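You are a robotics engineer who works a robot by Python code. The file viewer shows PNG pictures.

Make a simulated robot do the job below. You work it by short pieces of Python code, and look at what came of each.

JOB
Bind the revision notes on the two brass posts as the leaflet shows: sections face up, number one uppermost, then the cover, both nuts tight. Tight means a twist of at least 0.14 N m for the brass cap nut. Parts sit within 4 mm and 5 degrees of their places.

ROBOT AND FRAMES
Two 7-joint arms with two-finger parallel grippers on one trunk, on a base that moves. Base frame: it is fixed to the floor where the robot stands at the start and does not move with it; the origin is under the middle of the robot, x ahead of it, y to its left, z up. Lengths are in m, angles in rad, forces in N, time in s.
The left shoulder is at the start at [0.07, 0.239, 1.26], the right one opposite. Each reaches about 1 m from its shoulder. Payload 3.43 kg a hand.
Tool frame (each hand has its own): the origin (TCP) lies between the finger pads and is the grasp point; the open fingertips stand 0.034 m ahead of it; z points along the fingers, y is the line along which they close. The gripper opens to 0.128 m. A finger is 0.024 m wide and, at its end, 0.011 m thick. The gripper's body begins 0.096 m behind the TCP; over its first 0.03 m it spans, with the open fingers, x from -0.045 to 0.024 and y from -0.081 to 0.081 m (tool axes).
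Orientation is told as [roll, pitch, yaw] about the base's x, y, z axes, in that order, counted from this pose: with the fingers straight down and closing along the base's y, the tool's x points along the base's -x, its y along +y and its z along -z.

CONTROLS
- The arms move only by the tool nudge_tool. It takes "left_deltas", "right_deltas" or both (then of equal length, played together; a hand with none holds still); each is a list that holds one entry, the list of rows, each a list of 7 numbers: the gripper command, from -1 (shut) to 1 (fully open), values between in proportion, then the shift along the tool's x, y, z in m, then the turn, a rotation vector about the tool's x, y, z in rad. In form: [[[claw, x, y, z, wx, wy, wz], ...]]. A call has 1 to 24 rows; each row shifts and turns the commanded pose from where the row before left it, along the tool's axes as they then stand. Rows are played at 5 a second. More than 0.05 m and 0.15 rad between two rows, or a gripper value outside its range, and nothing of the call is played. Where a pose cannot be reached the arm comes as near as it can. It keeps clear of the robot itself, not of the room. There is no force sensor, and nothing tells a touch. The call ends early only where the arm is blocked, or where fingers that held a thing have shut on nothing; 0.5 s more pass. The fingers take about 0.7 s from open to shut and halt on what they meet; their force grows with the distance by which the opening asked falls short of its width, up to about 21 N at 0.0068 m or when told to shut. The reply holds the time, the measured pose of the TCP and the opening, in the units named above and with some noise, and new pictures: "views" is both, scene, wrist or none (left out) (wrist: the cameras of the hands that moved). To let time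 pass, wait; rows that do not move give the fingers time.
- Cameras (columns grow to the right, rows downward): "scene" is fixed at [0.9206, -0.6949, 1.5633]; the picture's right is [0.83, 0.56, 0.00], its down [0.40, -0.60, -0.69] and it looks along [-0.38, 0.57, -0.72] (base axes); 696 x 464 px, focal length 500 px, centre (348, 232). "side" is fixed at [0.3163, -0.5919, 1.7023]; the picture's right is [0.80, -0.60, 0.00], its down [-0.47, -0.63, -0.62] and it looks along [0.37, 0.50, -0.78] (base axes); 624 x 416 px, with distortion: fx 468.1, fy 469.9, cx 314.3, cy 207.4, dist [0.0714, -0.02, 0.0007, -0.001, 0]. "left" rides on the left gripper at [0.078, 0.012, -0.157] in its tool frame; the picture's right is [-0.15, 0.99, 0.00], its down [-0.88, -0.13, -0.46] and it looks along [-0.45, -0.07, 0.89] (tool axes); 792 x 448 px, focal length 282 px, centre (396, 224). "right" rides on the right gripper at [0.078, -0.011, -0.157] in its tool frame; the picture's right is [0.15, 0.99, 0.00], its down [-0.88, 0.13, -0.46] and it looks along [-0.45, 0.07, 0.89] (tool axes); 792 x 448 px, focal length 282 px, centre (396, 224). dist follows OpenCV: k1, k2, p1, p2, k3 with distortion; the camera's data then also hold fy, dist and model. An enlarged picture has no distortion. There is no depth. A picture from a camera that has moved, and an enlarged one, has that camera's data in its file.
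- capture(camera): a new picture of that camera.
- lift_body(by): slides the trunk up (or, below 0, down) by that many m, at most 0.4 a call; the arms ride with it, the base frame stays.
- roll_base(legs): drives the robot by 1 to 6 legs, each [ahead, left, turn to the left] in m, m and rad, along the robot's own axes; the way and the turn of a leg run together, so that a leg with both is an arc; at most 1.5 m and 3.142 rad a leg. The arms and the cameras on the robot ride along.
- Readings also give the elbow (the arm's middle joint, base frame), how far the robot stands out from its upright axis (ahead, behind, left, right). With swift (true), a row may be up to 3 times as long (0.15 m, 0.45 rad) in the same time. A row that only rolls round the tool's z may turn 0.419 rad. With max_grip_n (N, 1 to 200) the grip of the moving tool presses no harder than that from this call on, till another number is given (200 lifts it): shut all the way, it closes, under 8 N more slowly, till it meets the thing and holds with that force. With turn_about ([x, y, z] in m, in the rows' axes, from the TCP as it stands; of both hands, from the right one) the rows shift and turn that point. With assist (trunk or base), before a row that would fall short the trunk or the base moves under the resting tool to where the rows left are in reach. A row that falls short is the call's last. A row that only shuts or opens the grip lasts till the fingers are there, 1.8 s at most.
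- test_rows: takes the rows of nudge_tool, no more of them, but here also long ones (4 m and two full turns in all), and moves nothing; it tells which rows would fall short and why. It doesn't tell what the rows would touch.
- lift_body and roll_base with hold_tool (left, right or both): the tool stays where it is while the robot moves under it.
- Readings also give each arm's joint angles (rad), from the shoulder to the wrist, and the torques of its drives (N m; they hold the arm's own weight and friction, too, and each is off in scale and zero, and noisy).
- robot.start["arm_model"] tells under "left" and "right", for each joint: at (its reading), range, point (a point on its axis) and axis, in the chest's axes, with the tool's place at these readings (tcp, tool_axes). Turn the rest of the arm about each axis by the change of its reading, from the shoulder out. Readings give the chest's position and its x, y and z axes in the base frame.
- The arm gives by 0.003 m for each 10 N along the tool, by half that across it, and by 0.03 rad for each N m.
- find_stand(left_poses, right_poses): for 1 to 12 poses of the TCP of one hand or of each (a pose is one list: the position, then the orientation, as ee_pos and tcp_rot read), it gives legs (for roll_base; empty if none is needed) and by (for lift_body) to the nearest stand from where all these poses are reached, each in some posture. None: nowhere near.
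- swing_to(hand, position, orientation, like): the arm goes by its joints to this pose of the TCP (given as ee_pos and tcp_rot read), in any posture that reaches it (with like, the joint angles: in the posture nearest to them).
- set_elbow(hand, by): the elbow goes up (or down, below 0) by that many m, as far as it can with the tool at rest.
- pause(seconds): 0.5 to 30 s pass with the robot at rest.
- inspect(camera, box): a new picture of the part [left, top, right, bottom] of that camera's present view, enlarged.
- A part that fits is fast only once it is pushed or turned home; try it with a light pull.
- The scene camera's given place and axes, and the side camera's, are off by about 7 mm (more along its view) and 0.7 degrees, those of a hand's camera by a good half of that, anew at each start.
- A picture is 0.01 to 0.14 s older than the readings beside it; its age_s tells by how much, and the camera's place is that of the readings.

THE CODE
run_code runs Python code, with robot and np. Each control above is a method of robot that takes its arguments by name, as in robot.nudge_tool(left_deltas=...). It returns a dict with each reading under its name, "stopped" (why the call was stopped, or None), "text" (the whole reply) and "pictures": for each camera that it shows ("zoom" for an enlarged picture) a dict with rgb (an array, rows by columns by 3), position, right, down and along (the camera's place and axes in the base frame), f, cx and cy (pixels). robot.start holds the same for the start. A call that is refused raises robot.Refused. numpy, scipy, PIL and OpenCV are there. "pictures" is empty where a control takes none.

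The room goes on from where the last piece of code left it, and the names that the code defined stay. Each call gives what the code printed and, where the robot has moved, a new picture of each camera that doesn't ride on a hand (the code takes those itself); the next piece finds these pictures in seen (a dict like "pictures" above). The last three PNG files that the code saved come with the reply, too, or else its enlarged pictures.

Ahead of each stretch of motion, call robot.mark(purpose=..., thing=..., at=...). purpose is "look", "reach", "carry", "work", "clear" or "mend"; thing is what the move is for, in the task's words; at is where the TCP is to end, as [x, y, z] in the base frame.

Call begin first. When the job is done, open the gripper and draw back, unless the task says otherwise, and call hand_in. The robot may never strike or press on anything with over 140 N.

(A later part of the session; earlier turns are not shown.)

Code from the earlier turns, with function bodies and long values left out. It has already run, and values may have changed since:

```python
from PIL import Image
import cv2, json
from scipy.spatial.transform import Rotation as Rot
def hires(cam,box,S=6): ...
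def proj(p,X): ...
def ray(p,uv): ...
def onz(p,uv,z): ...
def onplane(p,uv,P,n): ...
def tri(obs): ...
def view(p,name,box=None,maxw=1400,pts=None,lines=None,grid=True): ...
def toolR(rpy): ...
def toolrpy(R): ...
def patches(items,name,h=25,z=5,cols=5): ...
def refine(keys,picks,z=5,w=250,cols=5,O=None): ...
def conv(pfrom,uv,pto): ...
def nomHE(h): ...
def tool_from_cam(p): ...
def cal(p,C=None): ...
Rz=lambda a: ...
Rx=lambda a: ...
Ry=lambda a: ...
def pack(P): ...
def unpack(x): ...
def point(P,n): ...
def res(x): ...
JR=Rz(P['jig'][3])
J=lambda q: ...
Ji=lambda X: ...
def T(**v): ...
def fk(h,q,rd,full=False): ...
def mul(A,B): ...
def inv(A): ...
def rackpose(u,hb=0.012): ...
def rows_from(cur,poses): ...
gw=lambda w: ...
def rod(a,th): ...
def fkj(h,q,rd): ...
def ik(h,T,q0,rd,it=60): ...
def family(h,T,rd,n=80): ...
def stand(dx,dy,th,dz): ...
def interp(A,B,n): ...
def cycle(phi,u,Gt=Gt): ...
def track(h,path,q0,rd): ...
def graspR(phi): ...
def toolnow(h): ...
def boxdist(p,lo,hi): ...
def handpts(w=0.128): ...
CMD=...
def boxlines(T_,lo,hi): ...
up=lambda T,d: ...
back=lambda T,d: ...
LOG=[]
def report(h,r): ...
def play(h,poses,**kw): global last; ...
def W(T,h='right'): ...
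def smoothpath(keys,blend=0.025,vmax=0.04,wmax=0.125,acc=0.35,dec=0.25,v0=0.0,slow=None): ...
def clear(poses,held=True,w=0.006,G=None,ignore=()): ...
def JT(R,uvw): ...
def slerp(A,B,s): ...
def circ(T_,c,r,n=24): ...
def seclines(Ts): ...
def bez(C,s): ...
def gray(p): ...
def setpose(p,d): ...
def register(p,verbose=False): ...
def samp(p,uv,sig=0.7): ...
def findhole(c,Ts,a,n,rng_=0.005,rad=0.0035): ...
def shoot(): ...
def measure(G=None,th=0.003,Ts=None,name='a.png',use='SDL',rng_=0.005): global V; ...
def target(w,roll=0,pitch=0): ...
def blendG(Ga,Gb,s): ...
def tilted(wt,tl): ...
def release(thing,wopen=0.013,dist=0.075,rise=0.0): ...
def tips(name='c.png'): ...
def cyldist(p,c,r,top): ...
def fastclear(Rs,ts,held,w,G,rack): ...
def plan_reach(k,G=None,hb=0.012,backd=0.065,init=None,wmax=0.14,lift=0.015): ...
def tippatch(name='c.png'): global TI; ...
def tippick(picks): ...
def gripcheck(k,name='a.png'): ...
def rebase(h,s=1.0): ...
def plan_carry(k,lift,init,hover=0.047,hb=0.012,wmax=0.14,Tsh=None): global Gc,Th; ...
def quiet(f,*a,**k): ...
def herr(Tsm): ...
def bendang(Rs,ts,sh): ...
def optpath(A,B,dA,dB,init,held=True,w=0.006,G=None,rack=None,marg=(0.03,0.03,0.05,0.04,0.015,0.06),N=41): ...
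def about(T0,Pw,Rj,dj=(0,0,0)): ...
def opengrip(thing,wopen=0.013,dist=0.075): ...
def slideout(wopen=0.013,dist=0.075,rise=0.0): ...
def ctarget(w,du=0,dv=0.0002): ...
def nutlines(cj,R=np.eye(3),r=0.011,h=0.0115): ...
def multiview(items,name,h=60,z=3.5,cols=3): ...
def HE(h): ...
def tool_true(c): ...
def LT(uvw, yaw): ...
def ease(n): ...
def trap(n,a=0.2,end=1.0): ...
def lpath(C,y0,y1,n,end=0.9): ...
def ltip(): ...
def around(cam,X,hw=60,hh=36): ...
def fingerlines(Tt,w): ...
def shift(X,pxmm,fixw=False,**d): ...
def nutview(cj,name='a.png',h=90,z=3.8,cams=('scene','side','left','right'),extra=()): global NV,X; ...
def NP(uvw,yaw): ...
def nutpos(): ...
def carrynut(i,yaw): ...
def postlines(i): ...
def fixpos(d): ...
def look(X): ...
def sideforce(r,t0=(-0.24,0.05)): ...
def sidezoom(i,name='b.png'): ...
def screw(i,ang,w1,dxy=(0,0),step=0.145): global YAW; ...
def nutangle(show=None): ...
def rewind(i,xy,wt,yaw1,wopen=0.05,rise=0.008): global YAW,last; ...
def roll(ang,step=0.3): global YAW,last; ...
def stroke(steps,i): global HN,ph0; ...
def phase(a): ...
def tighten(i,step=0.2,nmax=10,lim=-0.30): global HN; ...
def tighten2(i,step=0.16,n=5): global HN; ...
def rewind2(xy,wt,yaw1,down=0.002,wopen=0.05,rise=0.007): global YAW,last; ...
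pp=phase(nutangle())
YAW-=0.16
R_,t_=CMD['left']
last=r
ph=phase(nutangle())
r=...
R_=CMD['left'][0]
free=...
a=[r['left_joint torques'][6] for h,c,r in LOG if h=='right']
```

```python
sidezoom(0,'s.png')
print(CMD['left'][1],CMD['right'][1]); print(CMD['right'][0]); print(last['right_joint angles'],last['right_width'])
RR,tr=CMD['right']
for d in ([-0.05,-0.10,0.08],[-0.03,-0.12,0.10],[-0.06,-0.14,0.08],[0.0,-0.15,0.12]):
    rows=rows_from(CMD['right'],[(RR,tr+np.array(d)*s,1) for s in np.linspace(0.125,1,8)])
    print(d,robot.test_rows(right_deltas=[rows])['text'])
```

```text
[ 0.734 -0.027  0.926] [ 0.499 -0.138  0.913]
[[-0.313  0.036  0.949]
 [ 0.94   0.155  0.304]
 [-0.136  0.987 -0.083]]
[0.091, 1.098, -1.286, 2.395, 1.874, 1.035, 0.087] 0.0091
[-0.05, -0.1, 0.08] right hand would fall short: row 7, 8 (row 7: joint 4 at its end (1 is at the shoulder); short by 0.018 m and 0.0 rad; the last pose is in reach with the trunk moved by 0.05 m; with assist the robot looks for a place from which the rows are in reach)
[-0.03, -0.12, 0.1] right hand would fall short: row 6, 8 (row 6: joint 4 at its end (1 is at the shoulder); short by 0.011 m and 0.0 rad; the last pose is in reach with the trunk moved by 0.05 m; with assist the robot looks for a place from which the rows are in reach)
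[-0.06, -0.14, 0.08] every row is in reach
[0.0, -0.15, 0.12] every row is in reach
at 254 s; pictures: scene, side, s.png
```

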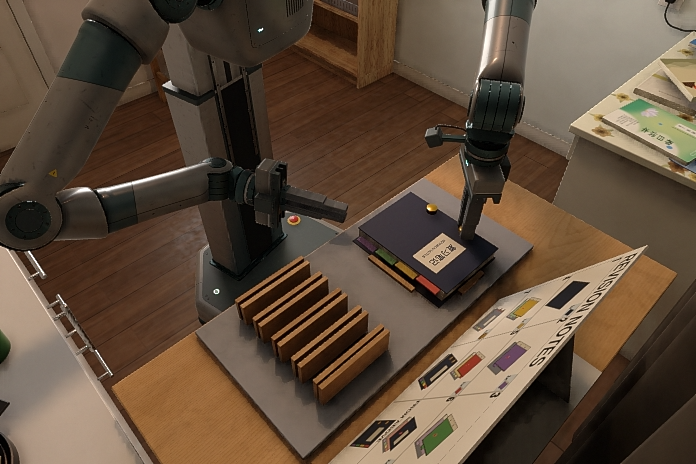

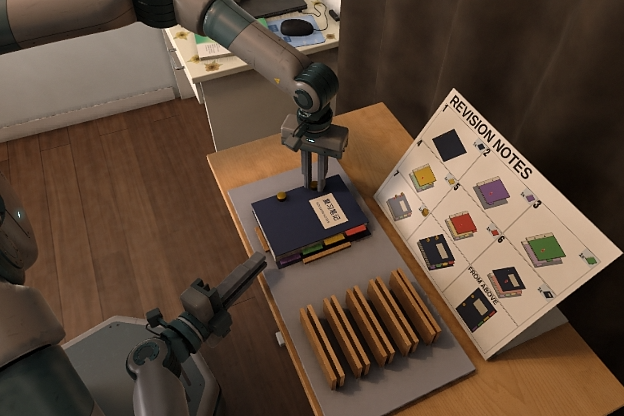

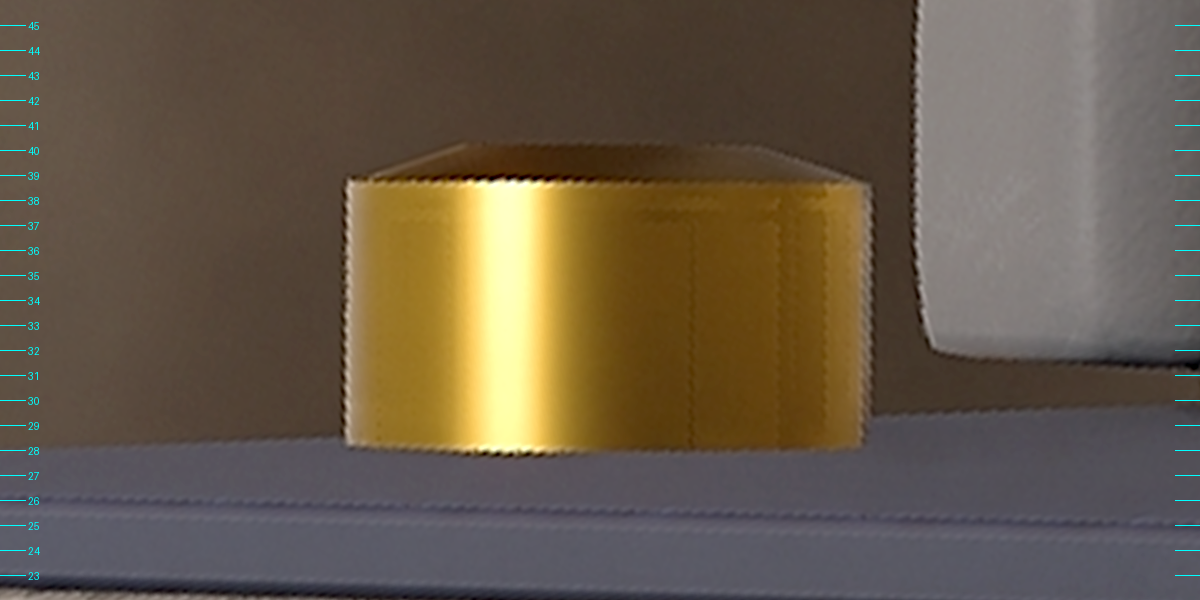

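```python
RL,tl=CMD['left']; RR,tr=CMD['right']
Lp,U=smoothpath([(RL,tl),(RL,tl+[0,0,0.07]),(RL,tl+[-0.09,0.13,0.16])],blend=0.02,vmax=0.035)
Lp=[(RL,tl,gw(0.05))]+[(R_,t_,gw(0.05) if t_[2]-tl[2]<0.015 else 1.0) for R_,t_ in Lp]
n=len(Lp); wr=tr-RR[:,2]*0.28; ax=np.cross(RR[:,2],[0,0,1.]); ax/=np.linalg.norm(ax)
ss=(1-np.cos(np.pi*np.arange(1,n+1)/n))/2; Rp=[]
for s in ss:
    Q=Rot.from_rotvec([0,0,-0.3*s]).as_matrix()@Rot.from_rotvec(ax*0.5*s).as_matrix()
    t_=wr+np.array([-0.03,-0.02,0.0])*s+Q@(tr-wr)
    Rp.append((Q@RR,t_,gw(0.009) if s<0.25 else min(1,gw(0.009+0.119*(s-0.15)/0.8))))
rl,rr=rows_from(CMD['left'],Lp),rows_from(CMD['right'],Rp)
print(n,Lp[-1][1],Rp[-1][1],last['right_elbow'] if 'right_elbow' in last else [k for k in last])
print(np.array(rl).round(3)); print(np.array(rr).round(3))
print(robot.test_rows(left_deltas=[rl],right_deltas=[rr])['text'])
for R_,t_,g in Rp:
    w=(g+1)/2*0.128; print(Ji(t_+R_@[0,-w/2-0.011,0.034]).round(3))
```

```text
12 [0.644 0.103 1.086] [ 0.46  -0.241  1.05 ] [0.1908, -0.5169, 1.0379]
[[-0.219  0.     0.     0.     0.     0.     0.   ]
 [-0.219  0.     0.    -0.006  0.     0.     0.   ]
 [ 1.     0.     0.    -0.017  0.     0.    -0.   ]
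 [ 1.     0.     0.002 -0.028  0.     0.     0.   ]
 [ 1.     0.     0.016 -0.028  0.     0.     0.   ]
 [ 1.     0.     0.028 -0.018  0.     0.     0.   ]
 [ 1.     0.     0.029 -0.016  0.     0.     0.   ]
 [ 1.     0.     0.029 -0.016  0.     0.     0.   ]
 [ 1.     0.     0.024 -0.014  0.     0.     0.   ]
 [ 1.     0.     0.017 -0.01   0.     0.     0.   ]
 [ 1.     0.     0.01  -0.006  0.     0.     0.   ]
 [ 1.     0.     0.004 -0.002  0.     0.     0.   ]]
[[-0.859 -0.002  0.002 -0.001 -0.008 -0.006  0.   ]
 [-0.859 -0.006  0.006 -0.002 -0.023 -0.018  0.001]
 [-0.859 -0.009  0.01  -0.003 -0.036 -0.029  0.001]
 [-0.859 -0.012  0.013 -0.004 -0.047 -0.038 -0.001]
 [-0.347 -0.014  0.015 -0.005 -0.055 -0.044 -0.003]
 [-0.046 -0.015  0.017 -0.005 -0.059 -0.047 -0.005]
 [ 0.255 -0.015  0.017 -0.005 -0.059 -0.047 -0.008]
 [ 0.535 -0.014  0.016 -0.004 -0.055 -0.043 -0.009]
 [ 0.776 -0.012  0.014 -0.004 -0.047 -0.036 -0.01 ]
 [ 0.961 -0.009  0.011 -0.003 -0.036 -0.028 -0.008]
 [ 1.    -0.006  0.007 -0.002 -0.023 -0.017 -0.006]
 [ 1.    -0.002  0.002 -0.    -0.008 -0.006 -0.002]]
every row is in reach
[-0.135 -0.078  0.034]
[-0.134 -0.083  0.042]
[-0.131 -0.092  0.055]
[-0.129 -0.103  0.071]
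[-0.125 -0.118  0.074]
[-0.123 -0.134  0.085]
[-0.121 -0.149  0.096]
[-0.12  -0.165  0.106]
[-0.119 -0.178  0.116]
[-0.119 -0.188  0.123]
[-0.12  -0.194  0.13 ]
[-0.121 -0.196  0.132]
at 254 s; pictures: scene, side
```

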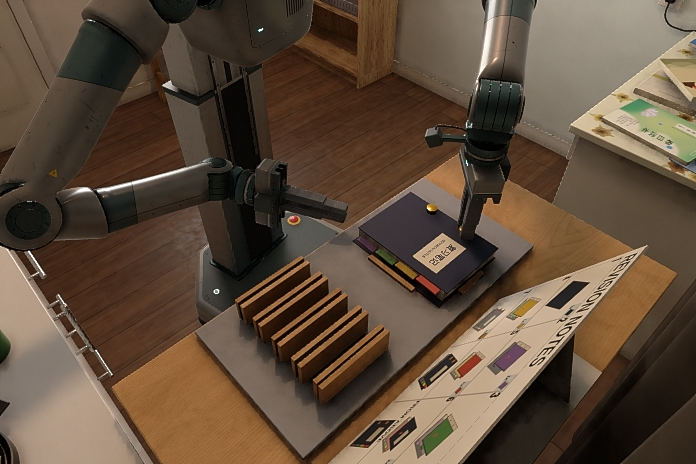

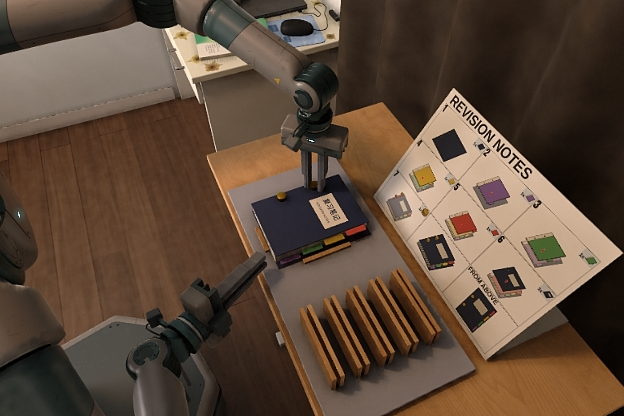

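```python
robot.mark(purpose='clear',thing='bound revision notes',at=Lp[-1][1].tolist())
r=play('left',[Lp[0]])
assert r['left_width']>0.035
sidezoom(1,'s.png')
n=len(Lp)-1; ss=(1-np.cos(np.pi*np.arange(1,n+1)/n))/2; Rp=[]
for s in ss:
    Q=Rot.from_rotvec([0,0,-0.3*s]).as_matrix()@Rot.from_rotvec(ax*0.5*s).as_matrix()
    t_=wr+np.array([-0.03,-0.01,0.0])*s+Q@(tr-wr)
    Rp.append((Q@RR,t_,gw(0.009) if s<0.25 else min(1,gw(0.009+0.119*(s-0.15)/0.8))))
rl,rr=rows_from(CMD['left'],Lp[1:]),rows_from(CMD['right'],Rp)
tx=robot.test_rows(left_deltas=[rl],right_deltas=[rr])['text']; print(tx); assert tx.startswith('every')
r=robot.nudge_tool(left_deltas=[rl],right_deltas=[rr]); CMD['left']=Lp[-1][:2]; CMD['right']=Rp[-1][:2]; last=r
report('left',r); report('right',r)
view(hires('scene',[345,165,520,310]),'b.png',maxw=1050)
view(hires('side',[235,155,390,285]),'c.png',maxw=1050)
```

```text
t 254.5 stopped None w 0.0501 dpos mm(jig) [-1.4  0.8  1. ] drot mrad [ 2.9 -1.4  9. ]
  q [1.6, -0.068, -1.911, 1.178, -1.41, 1.265, -1.326] tau [29.78, 0.5, 7.64, -1.12, -0.08, 0.2, -0.08] elbow [0.5862, 0.2703, 1.26] chest [0.0953, 0.0876, 1.26]
every row is in reach
t 257.4 stopped None w 0.1281 dpos mm(jig) [ 0.  -0.6  1.1] drot mrad [0.7 0.7 8. ]
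  q [1.895, 0.307, -1.815, 1.799, -1.299, 1.368, -1.117] tau [26.99, 1.3, 8.54, -1.99, -0.05, 0.21, -0.04] elbow [0.5594, 0.4289, 1.3841] chest [0.0956, 0.0878, 1.26]
t 257.4 stopped None w 0.1279 dpos mm(jig) [-1.4 -1.  -1. ] drot mrad [-1.1 -3.7  1.6]
  q [-0.051, 1.201, -1.211, 2.464, 1.395, 1.484, 0.209] tau [3.63, 17.06, 3.27, 6.05, -0.89, 0.27, -0.08] elbow [0.162, -0.5399, 1.073] chest [0.0956, 0.0878, 1.26]
at 257 s; pictures: scene, side, s.png, b.png, c.png
```

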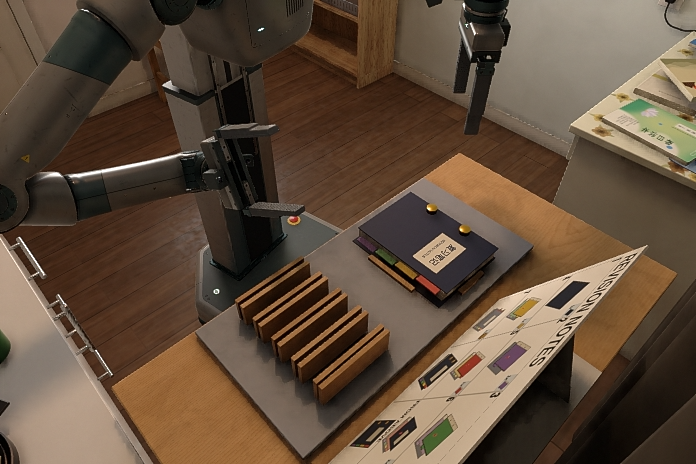

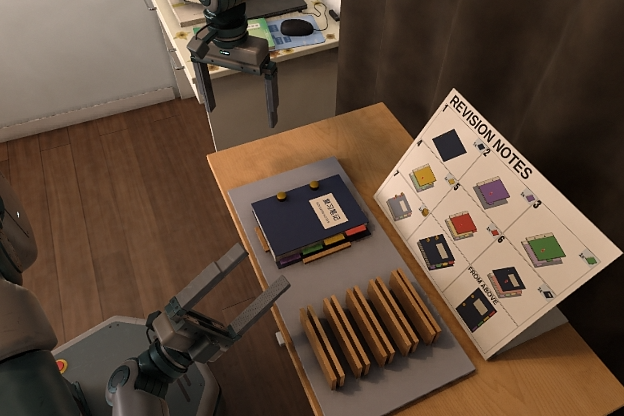

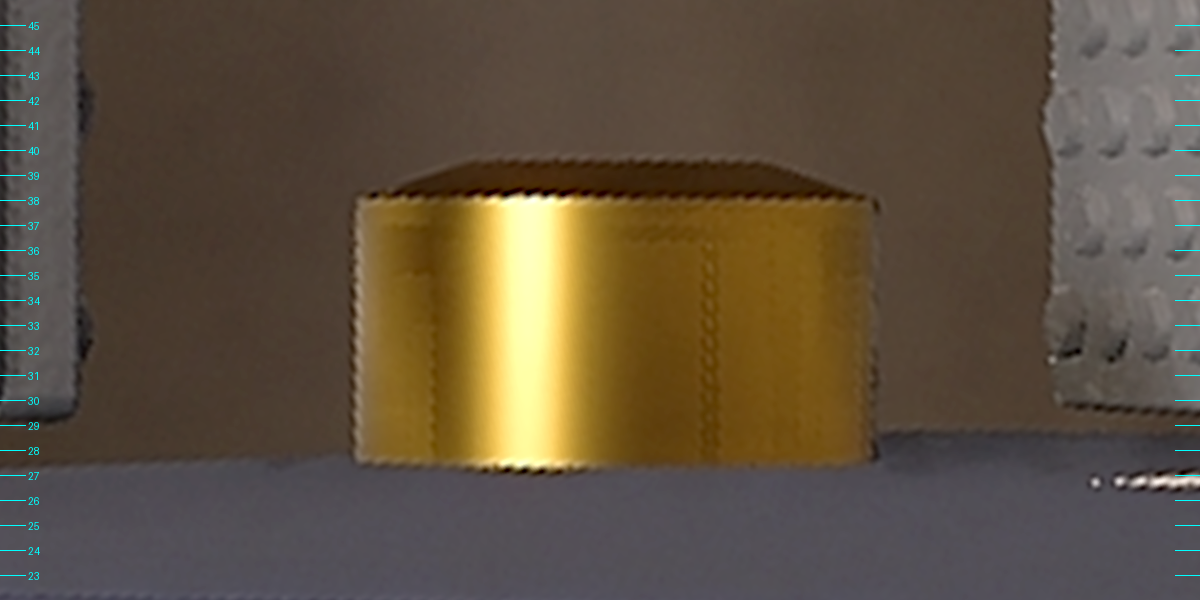

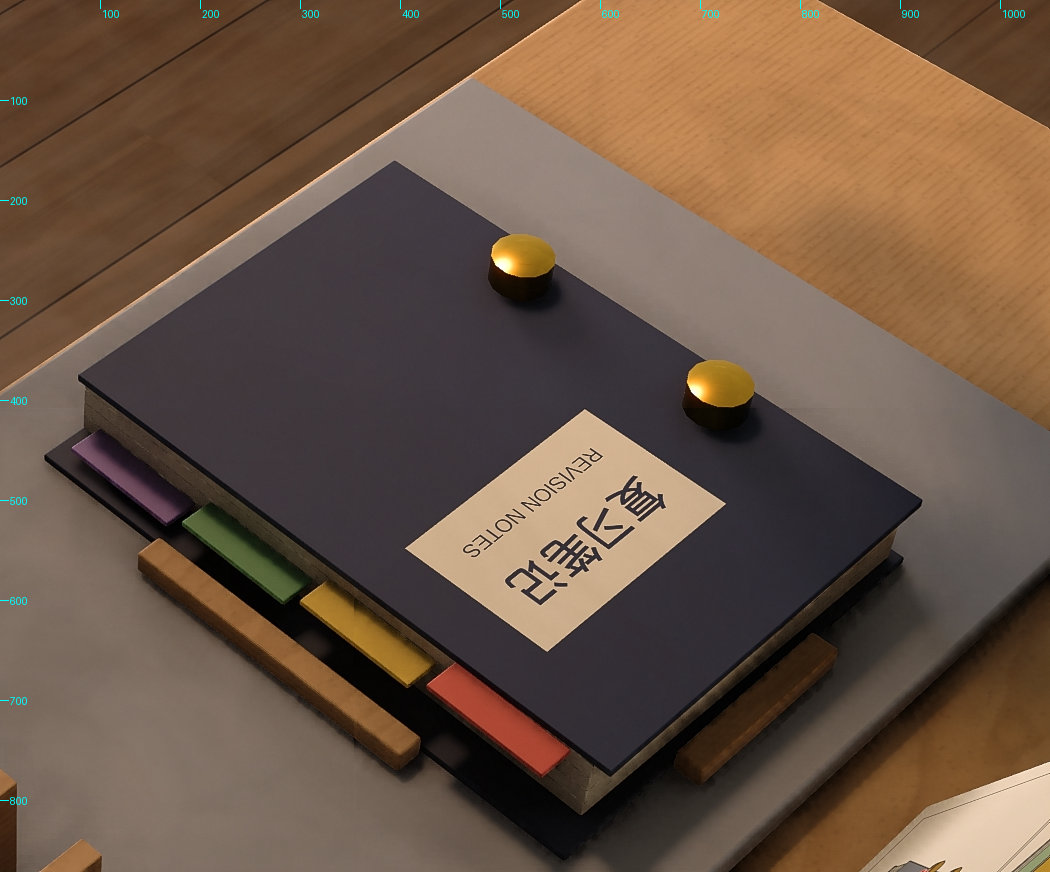

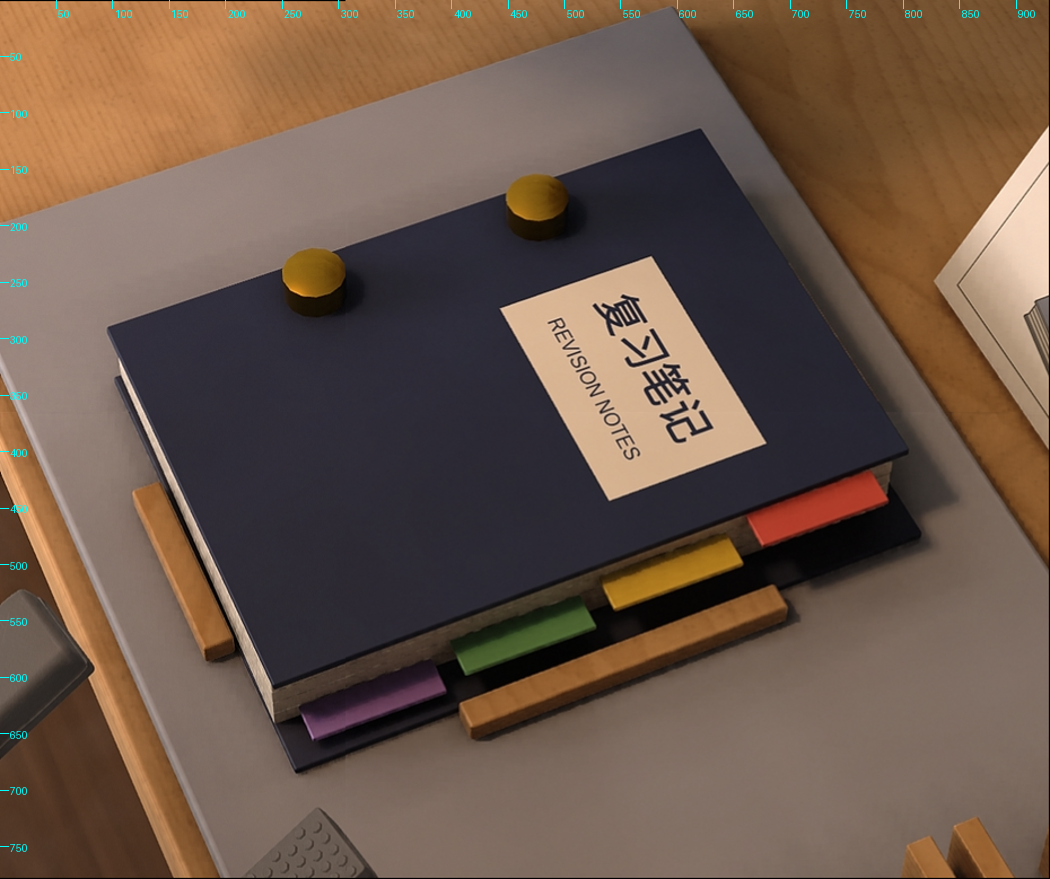

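```python
view(hires('side',[370,85,624,362]),'b.png',maxw=1200)
sp=robot.start['pictures']; print(list(sp))
ims=[]
for c in ('scene','side'):
    if c in sp:
        now=robot.capture(camera=c)['pictures'][c]['rgb']; ims.append(cv2.resize(np.hstack([sp[c]['rgb'],now]),(1392,464)))
Image.fromarray(np.vstack(ims)).save('c.png')
```

```text
['scene', 'right', 'left', 'side']
at 257 s; pictures: b.png, c.png
```

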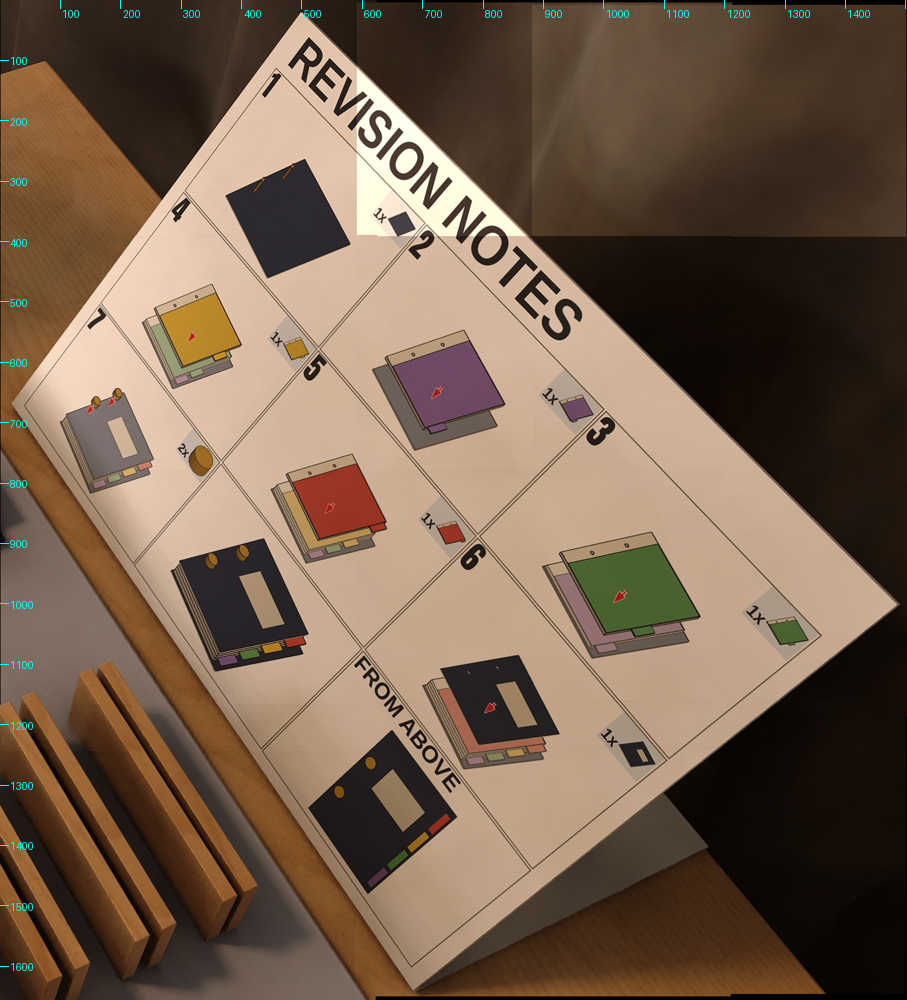

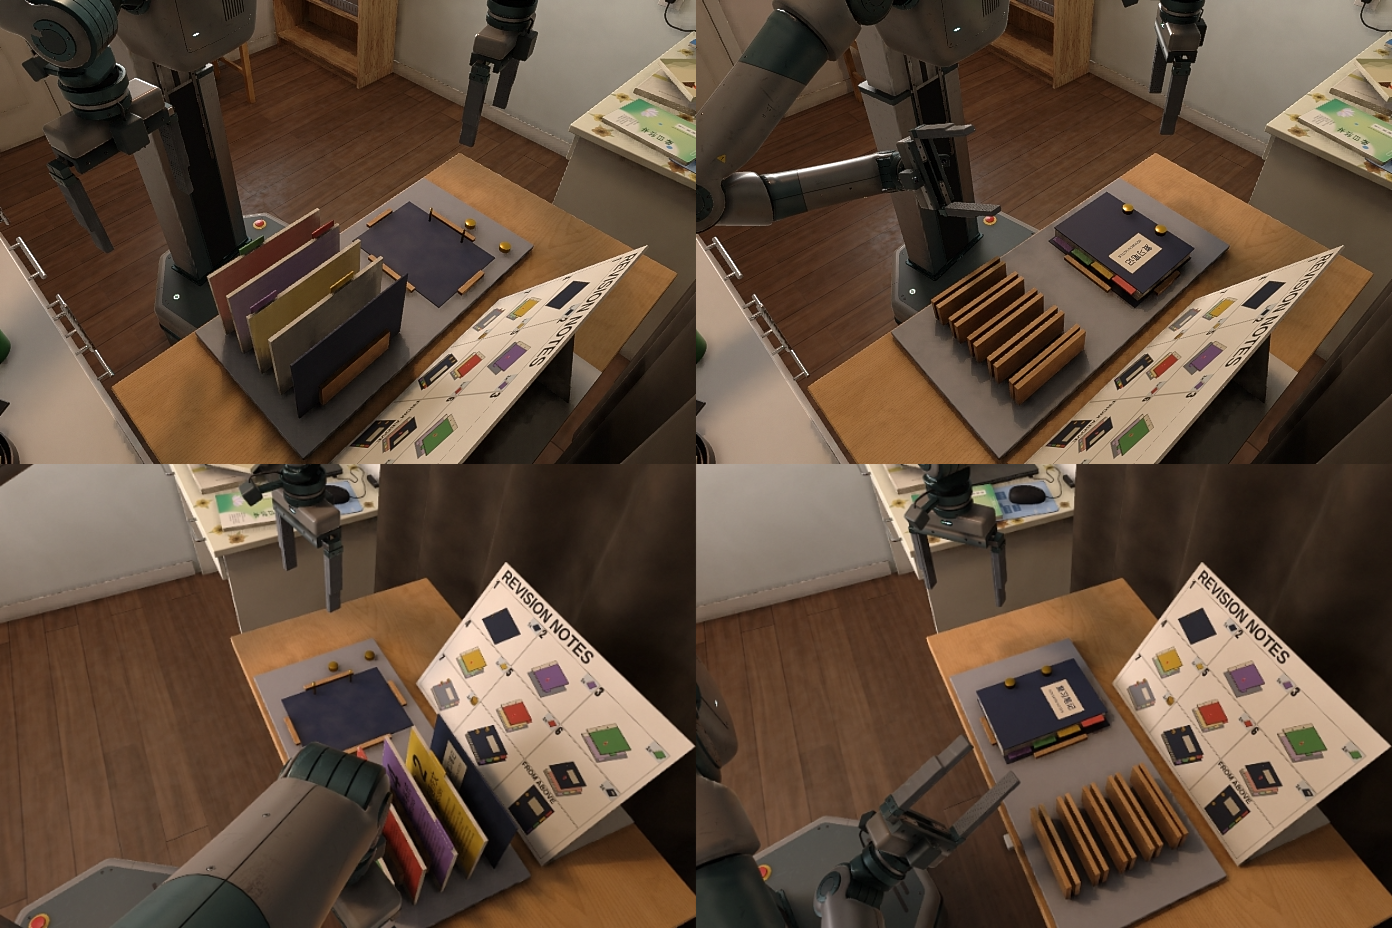

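Request:
hand_in()

```text
Handed in.
```

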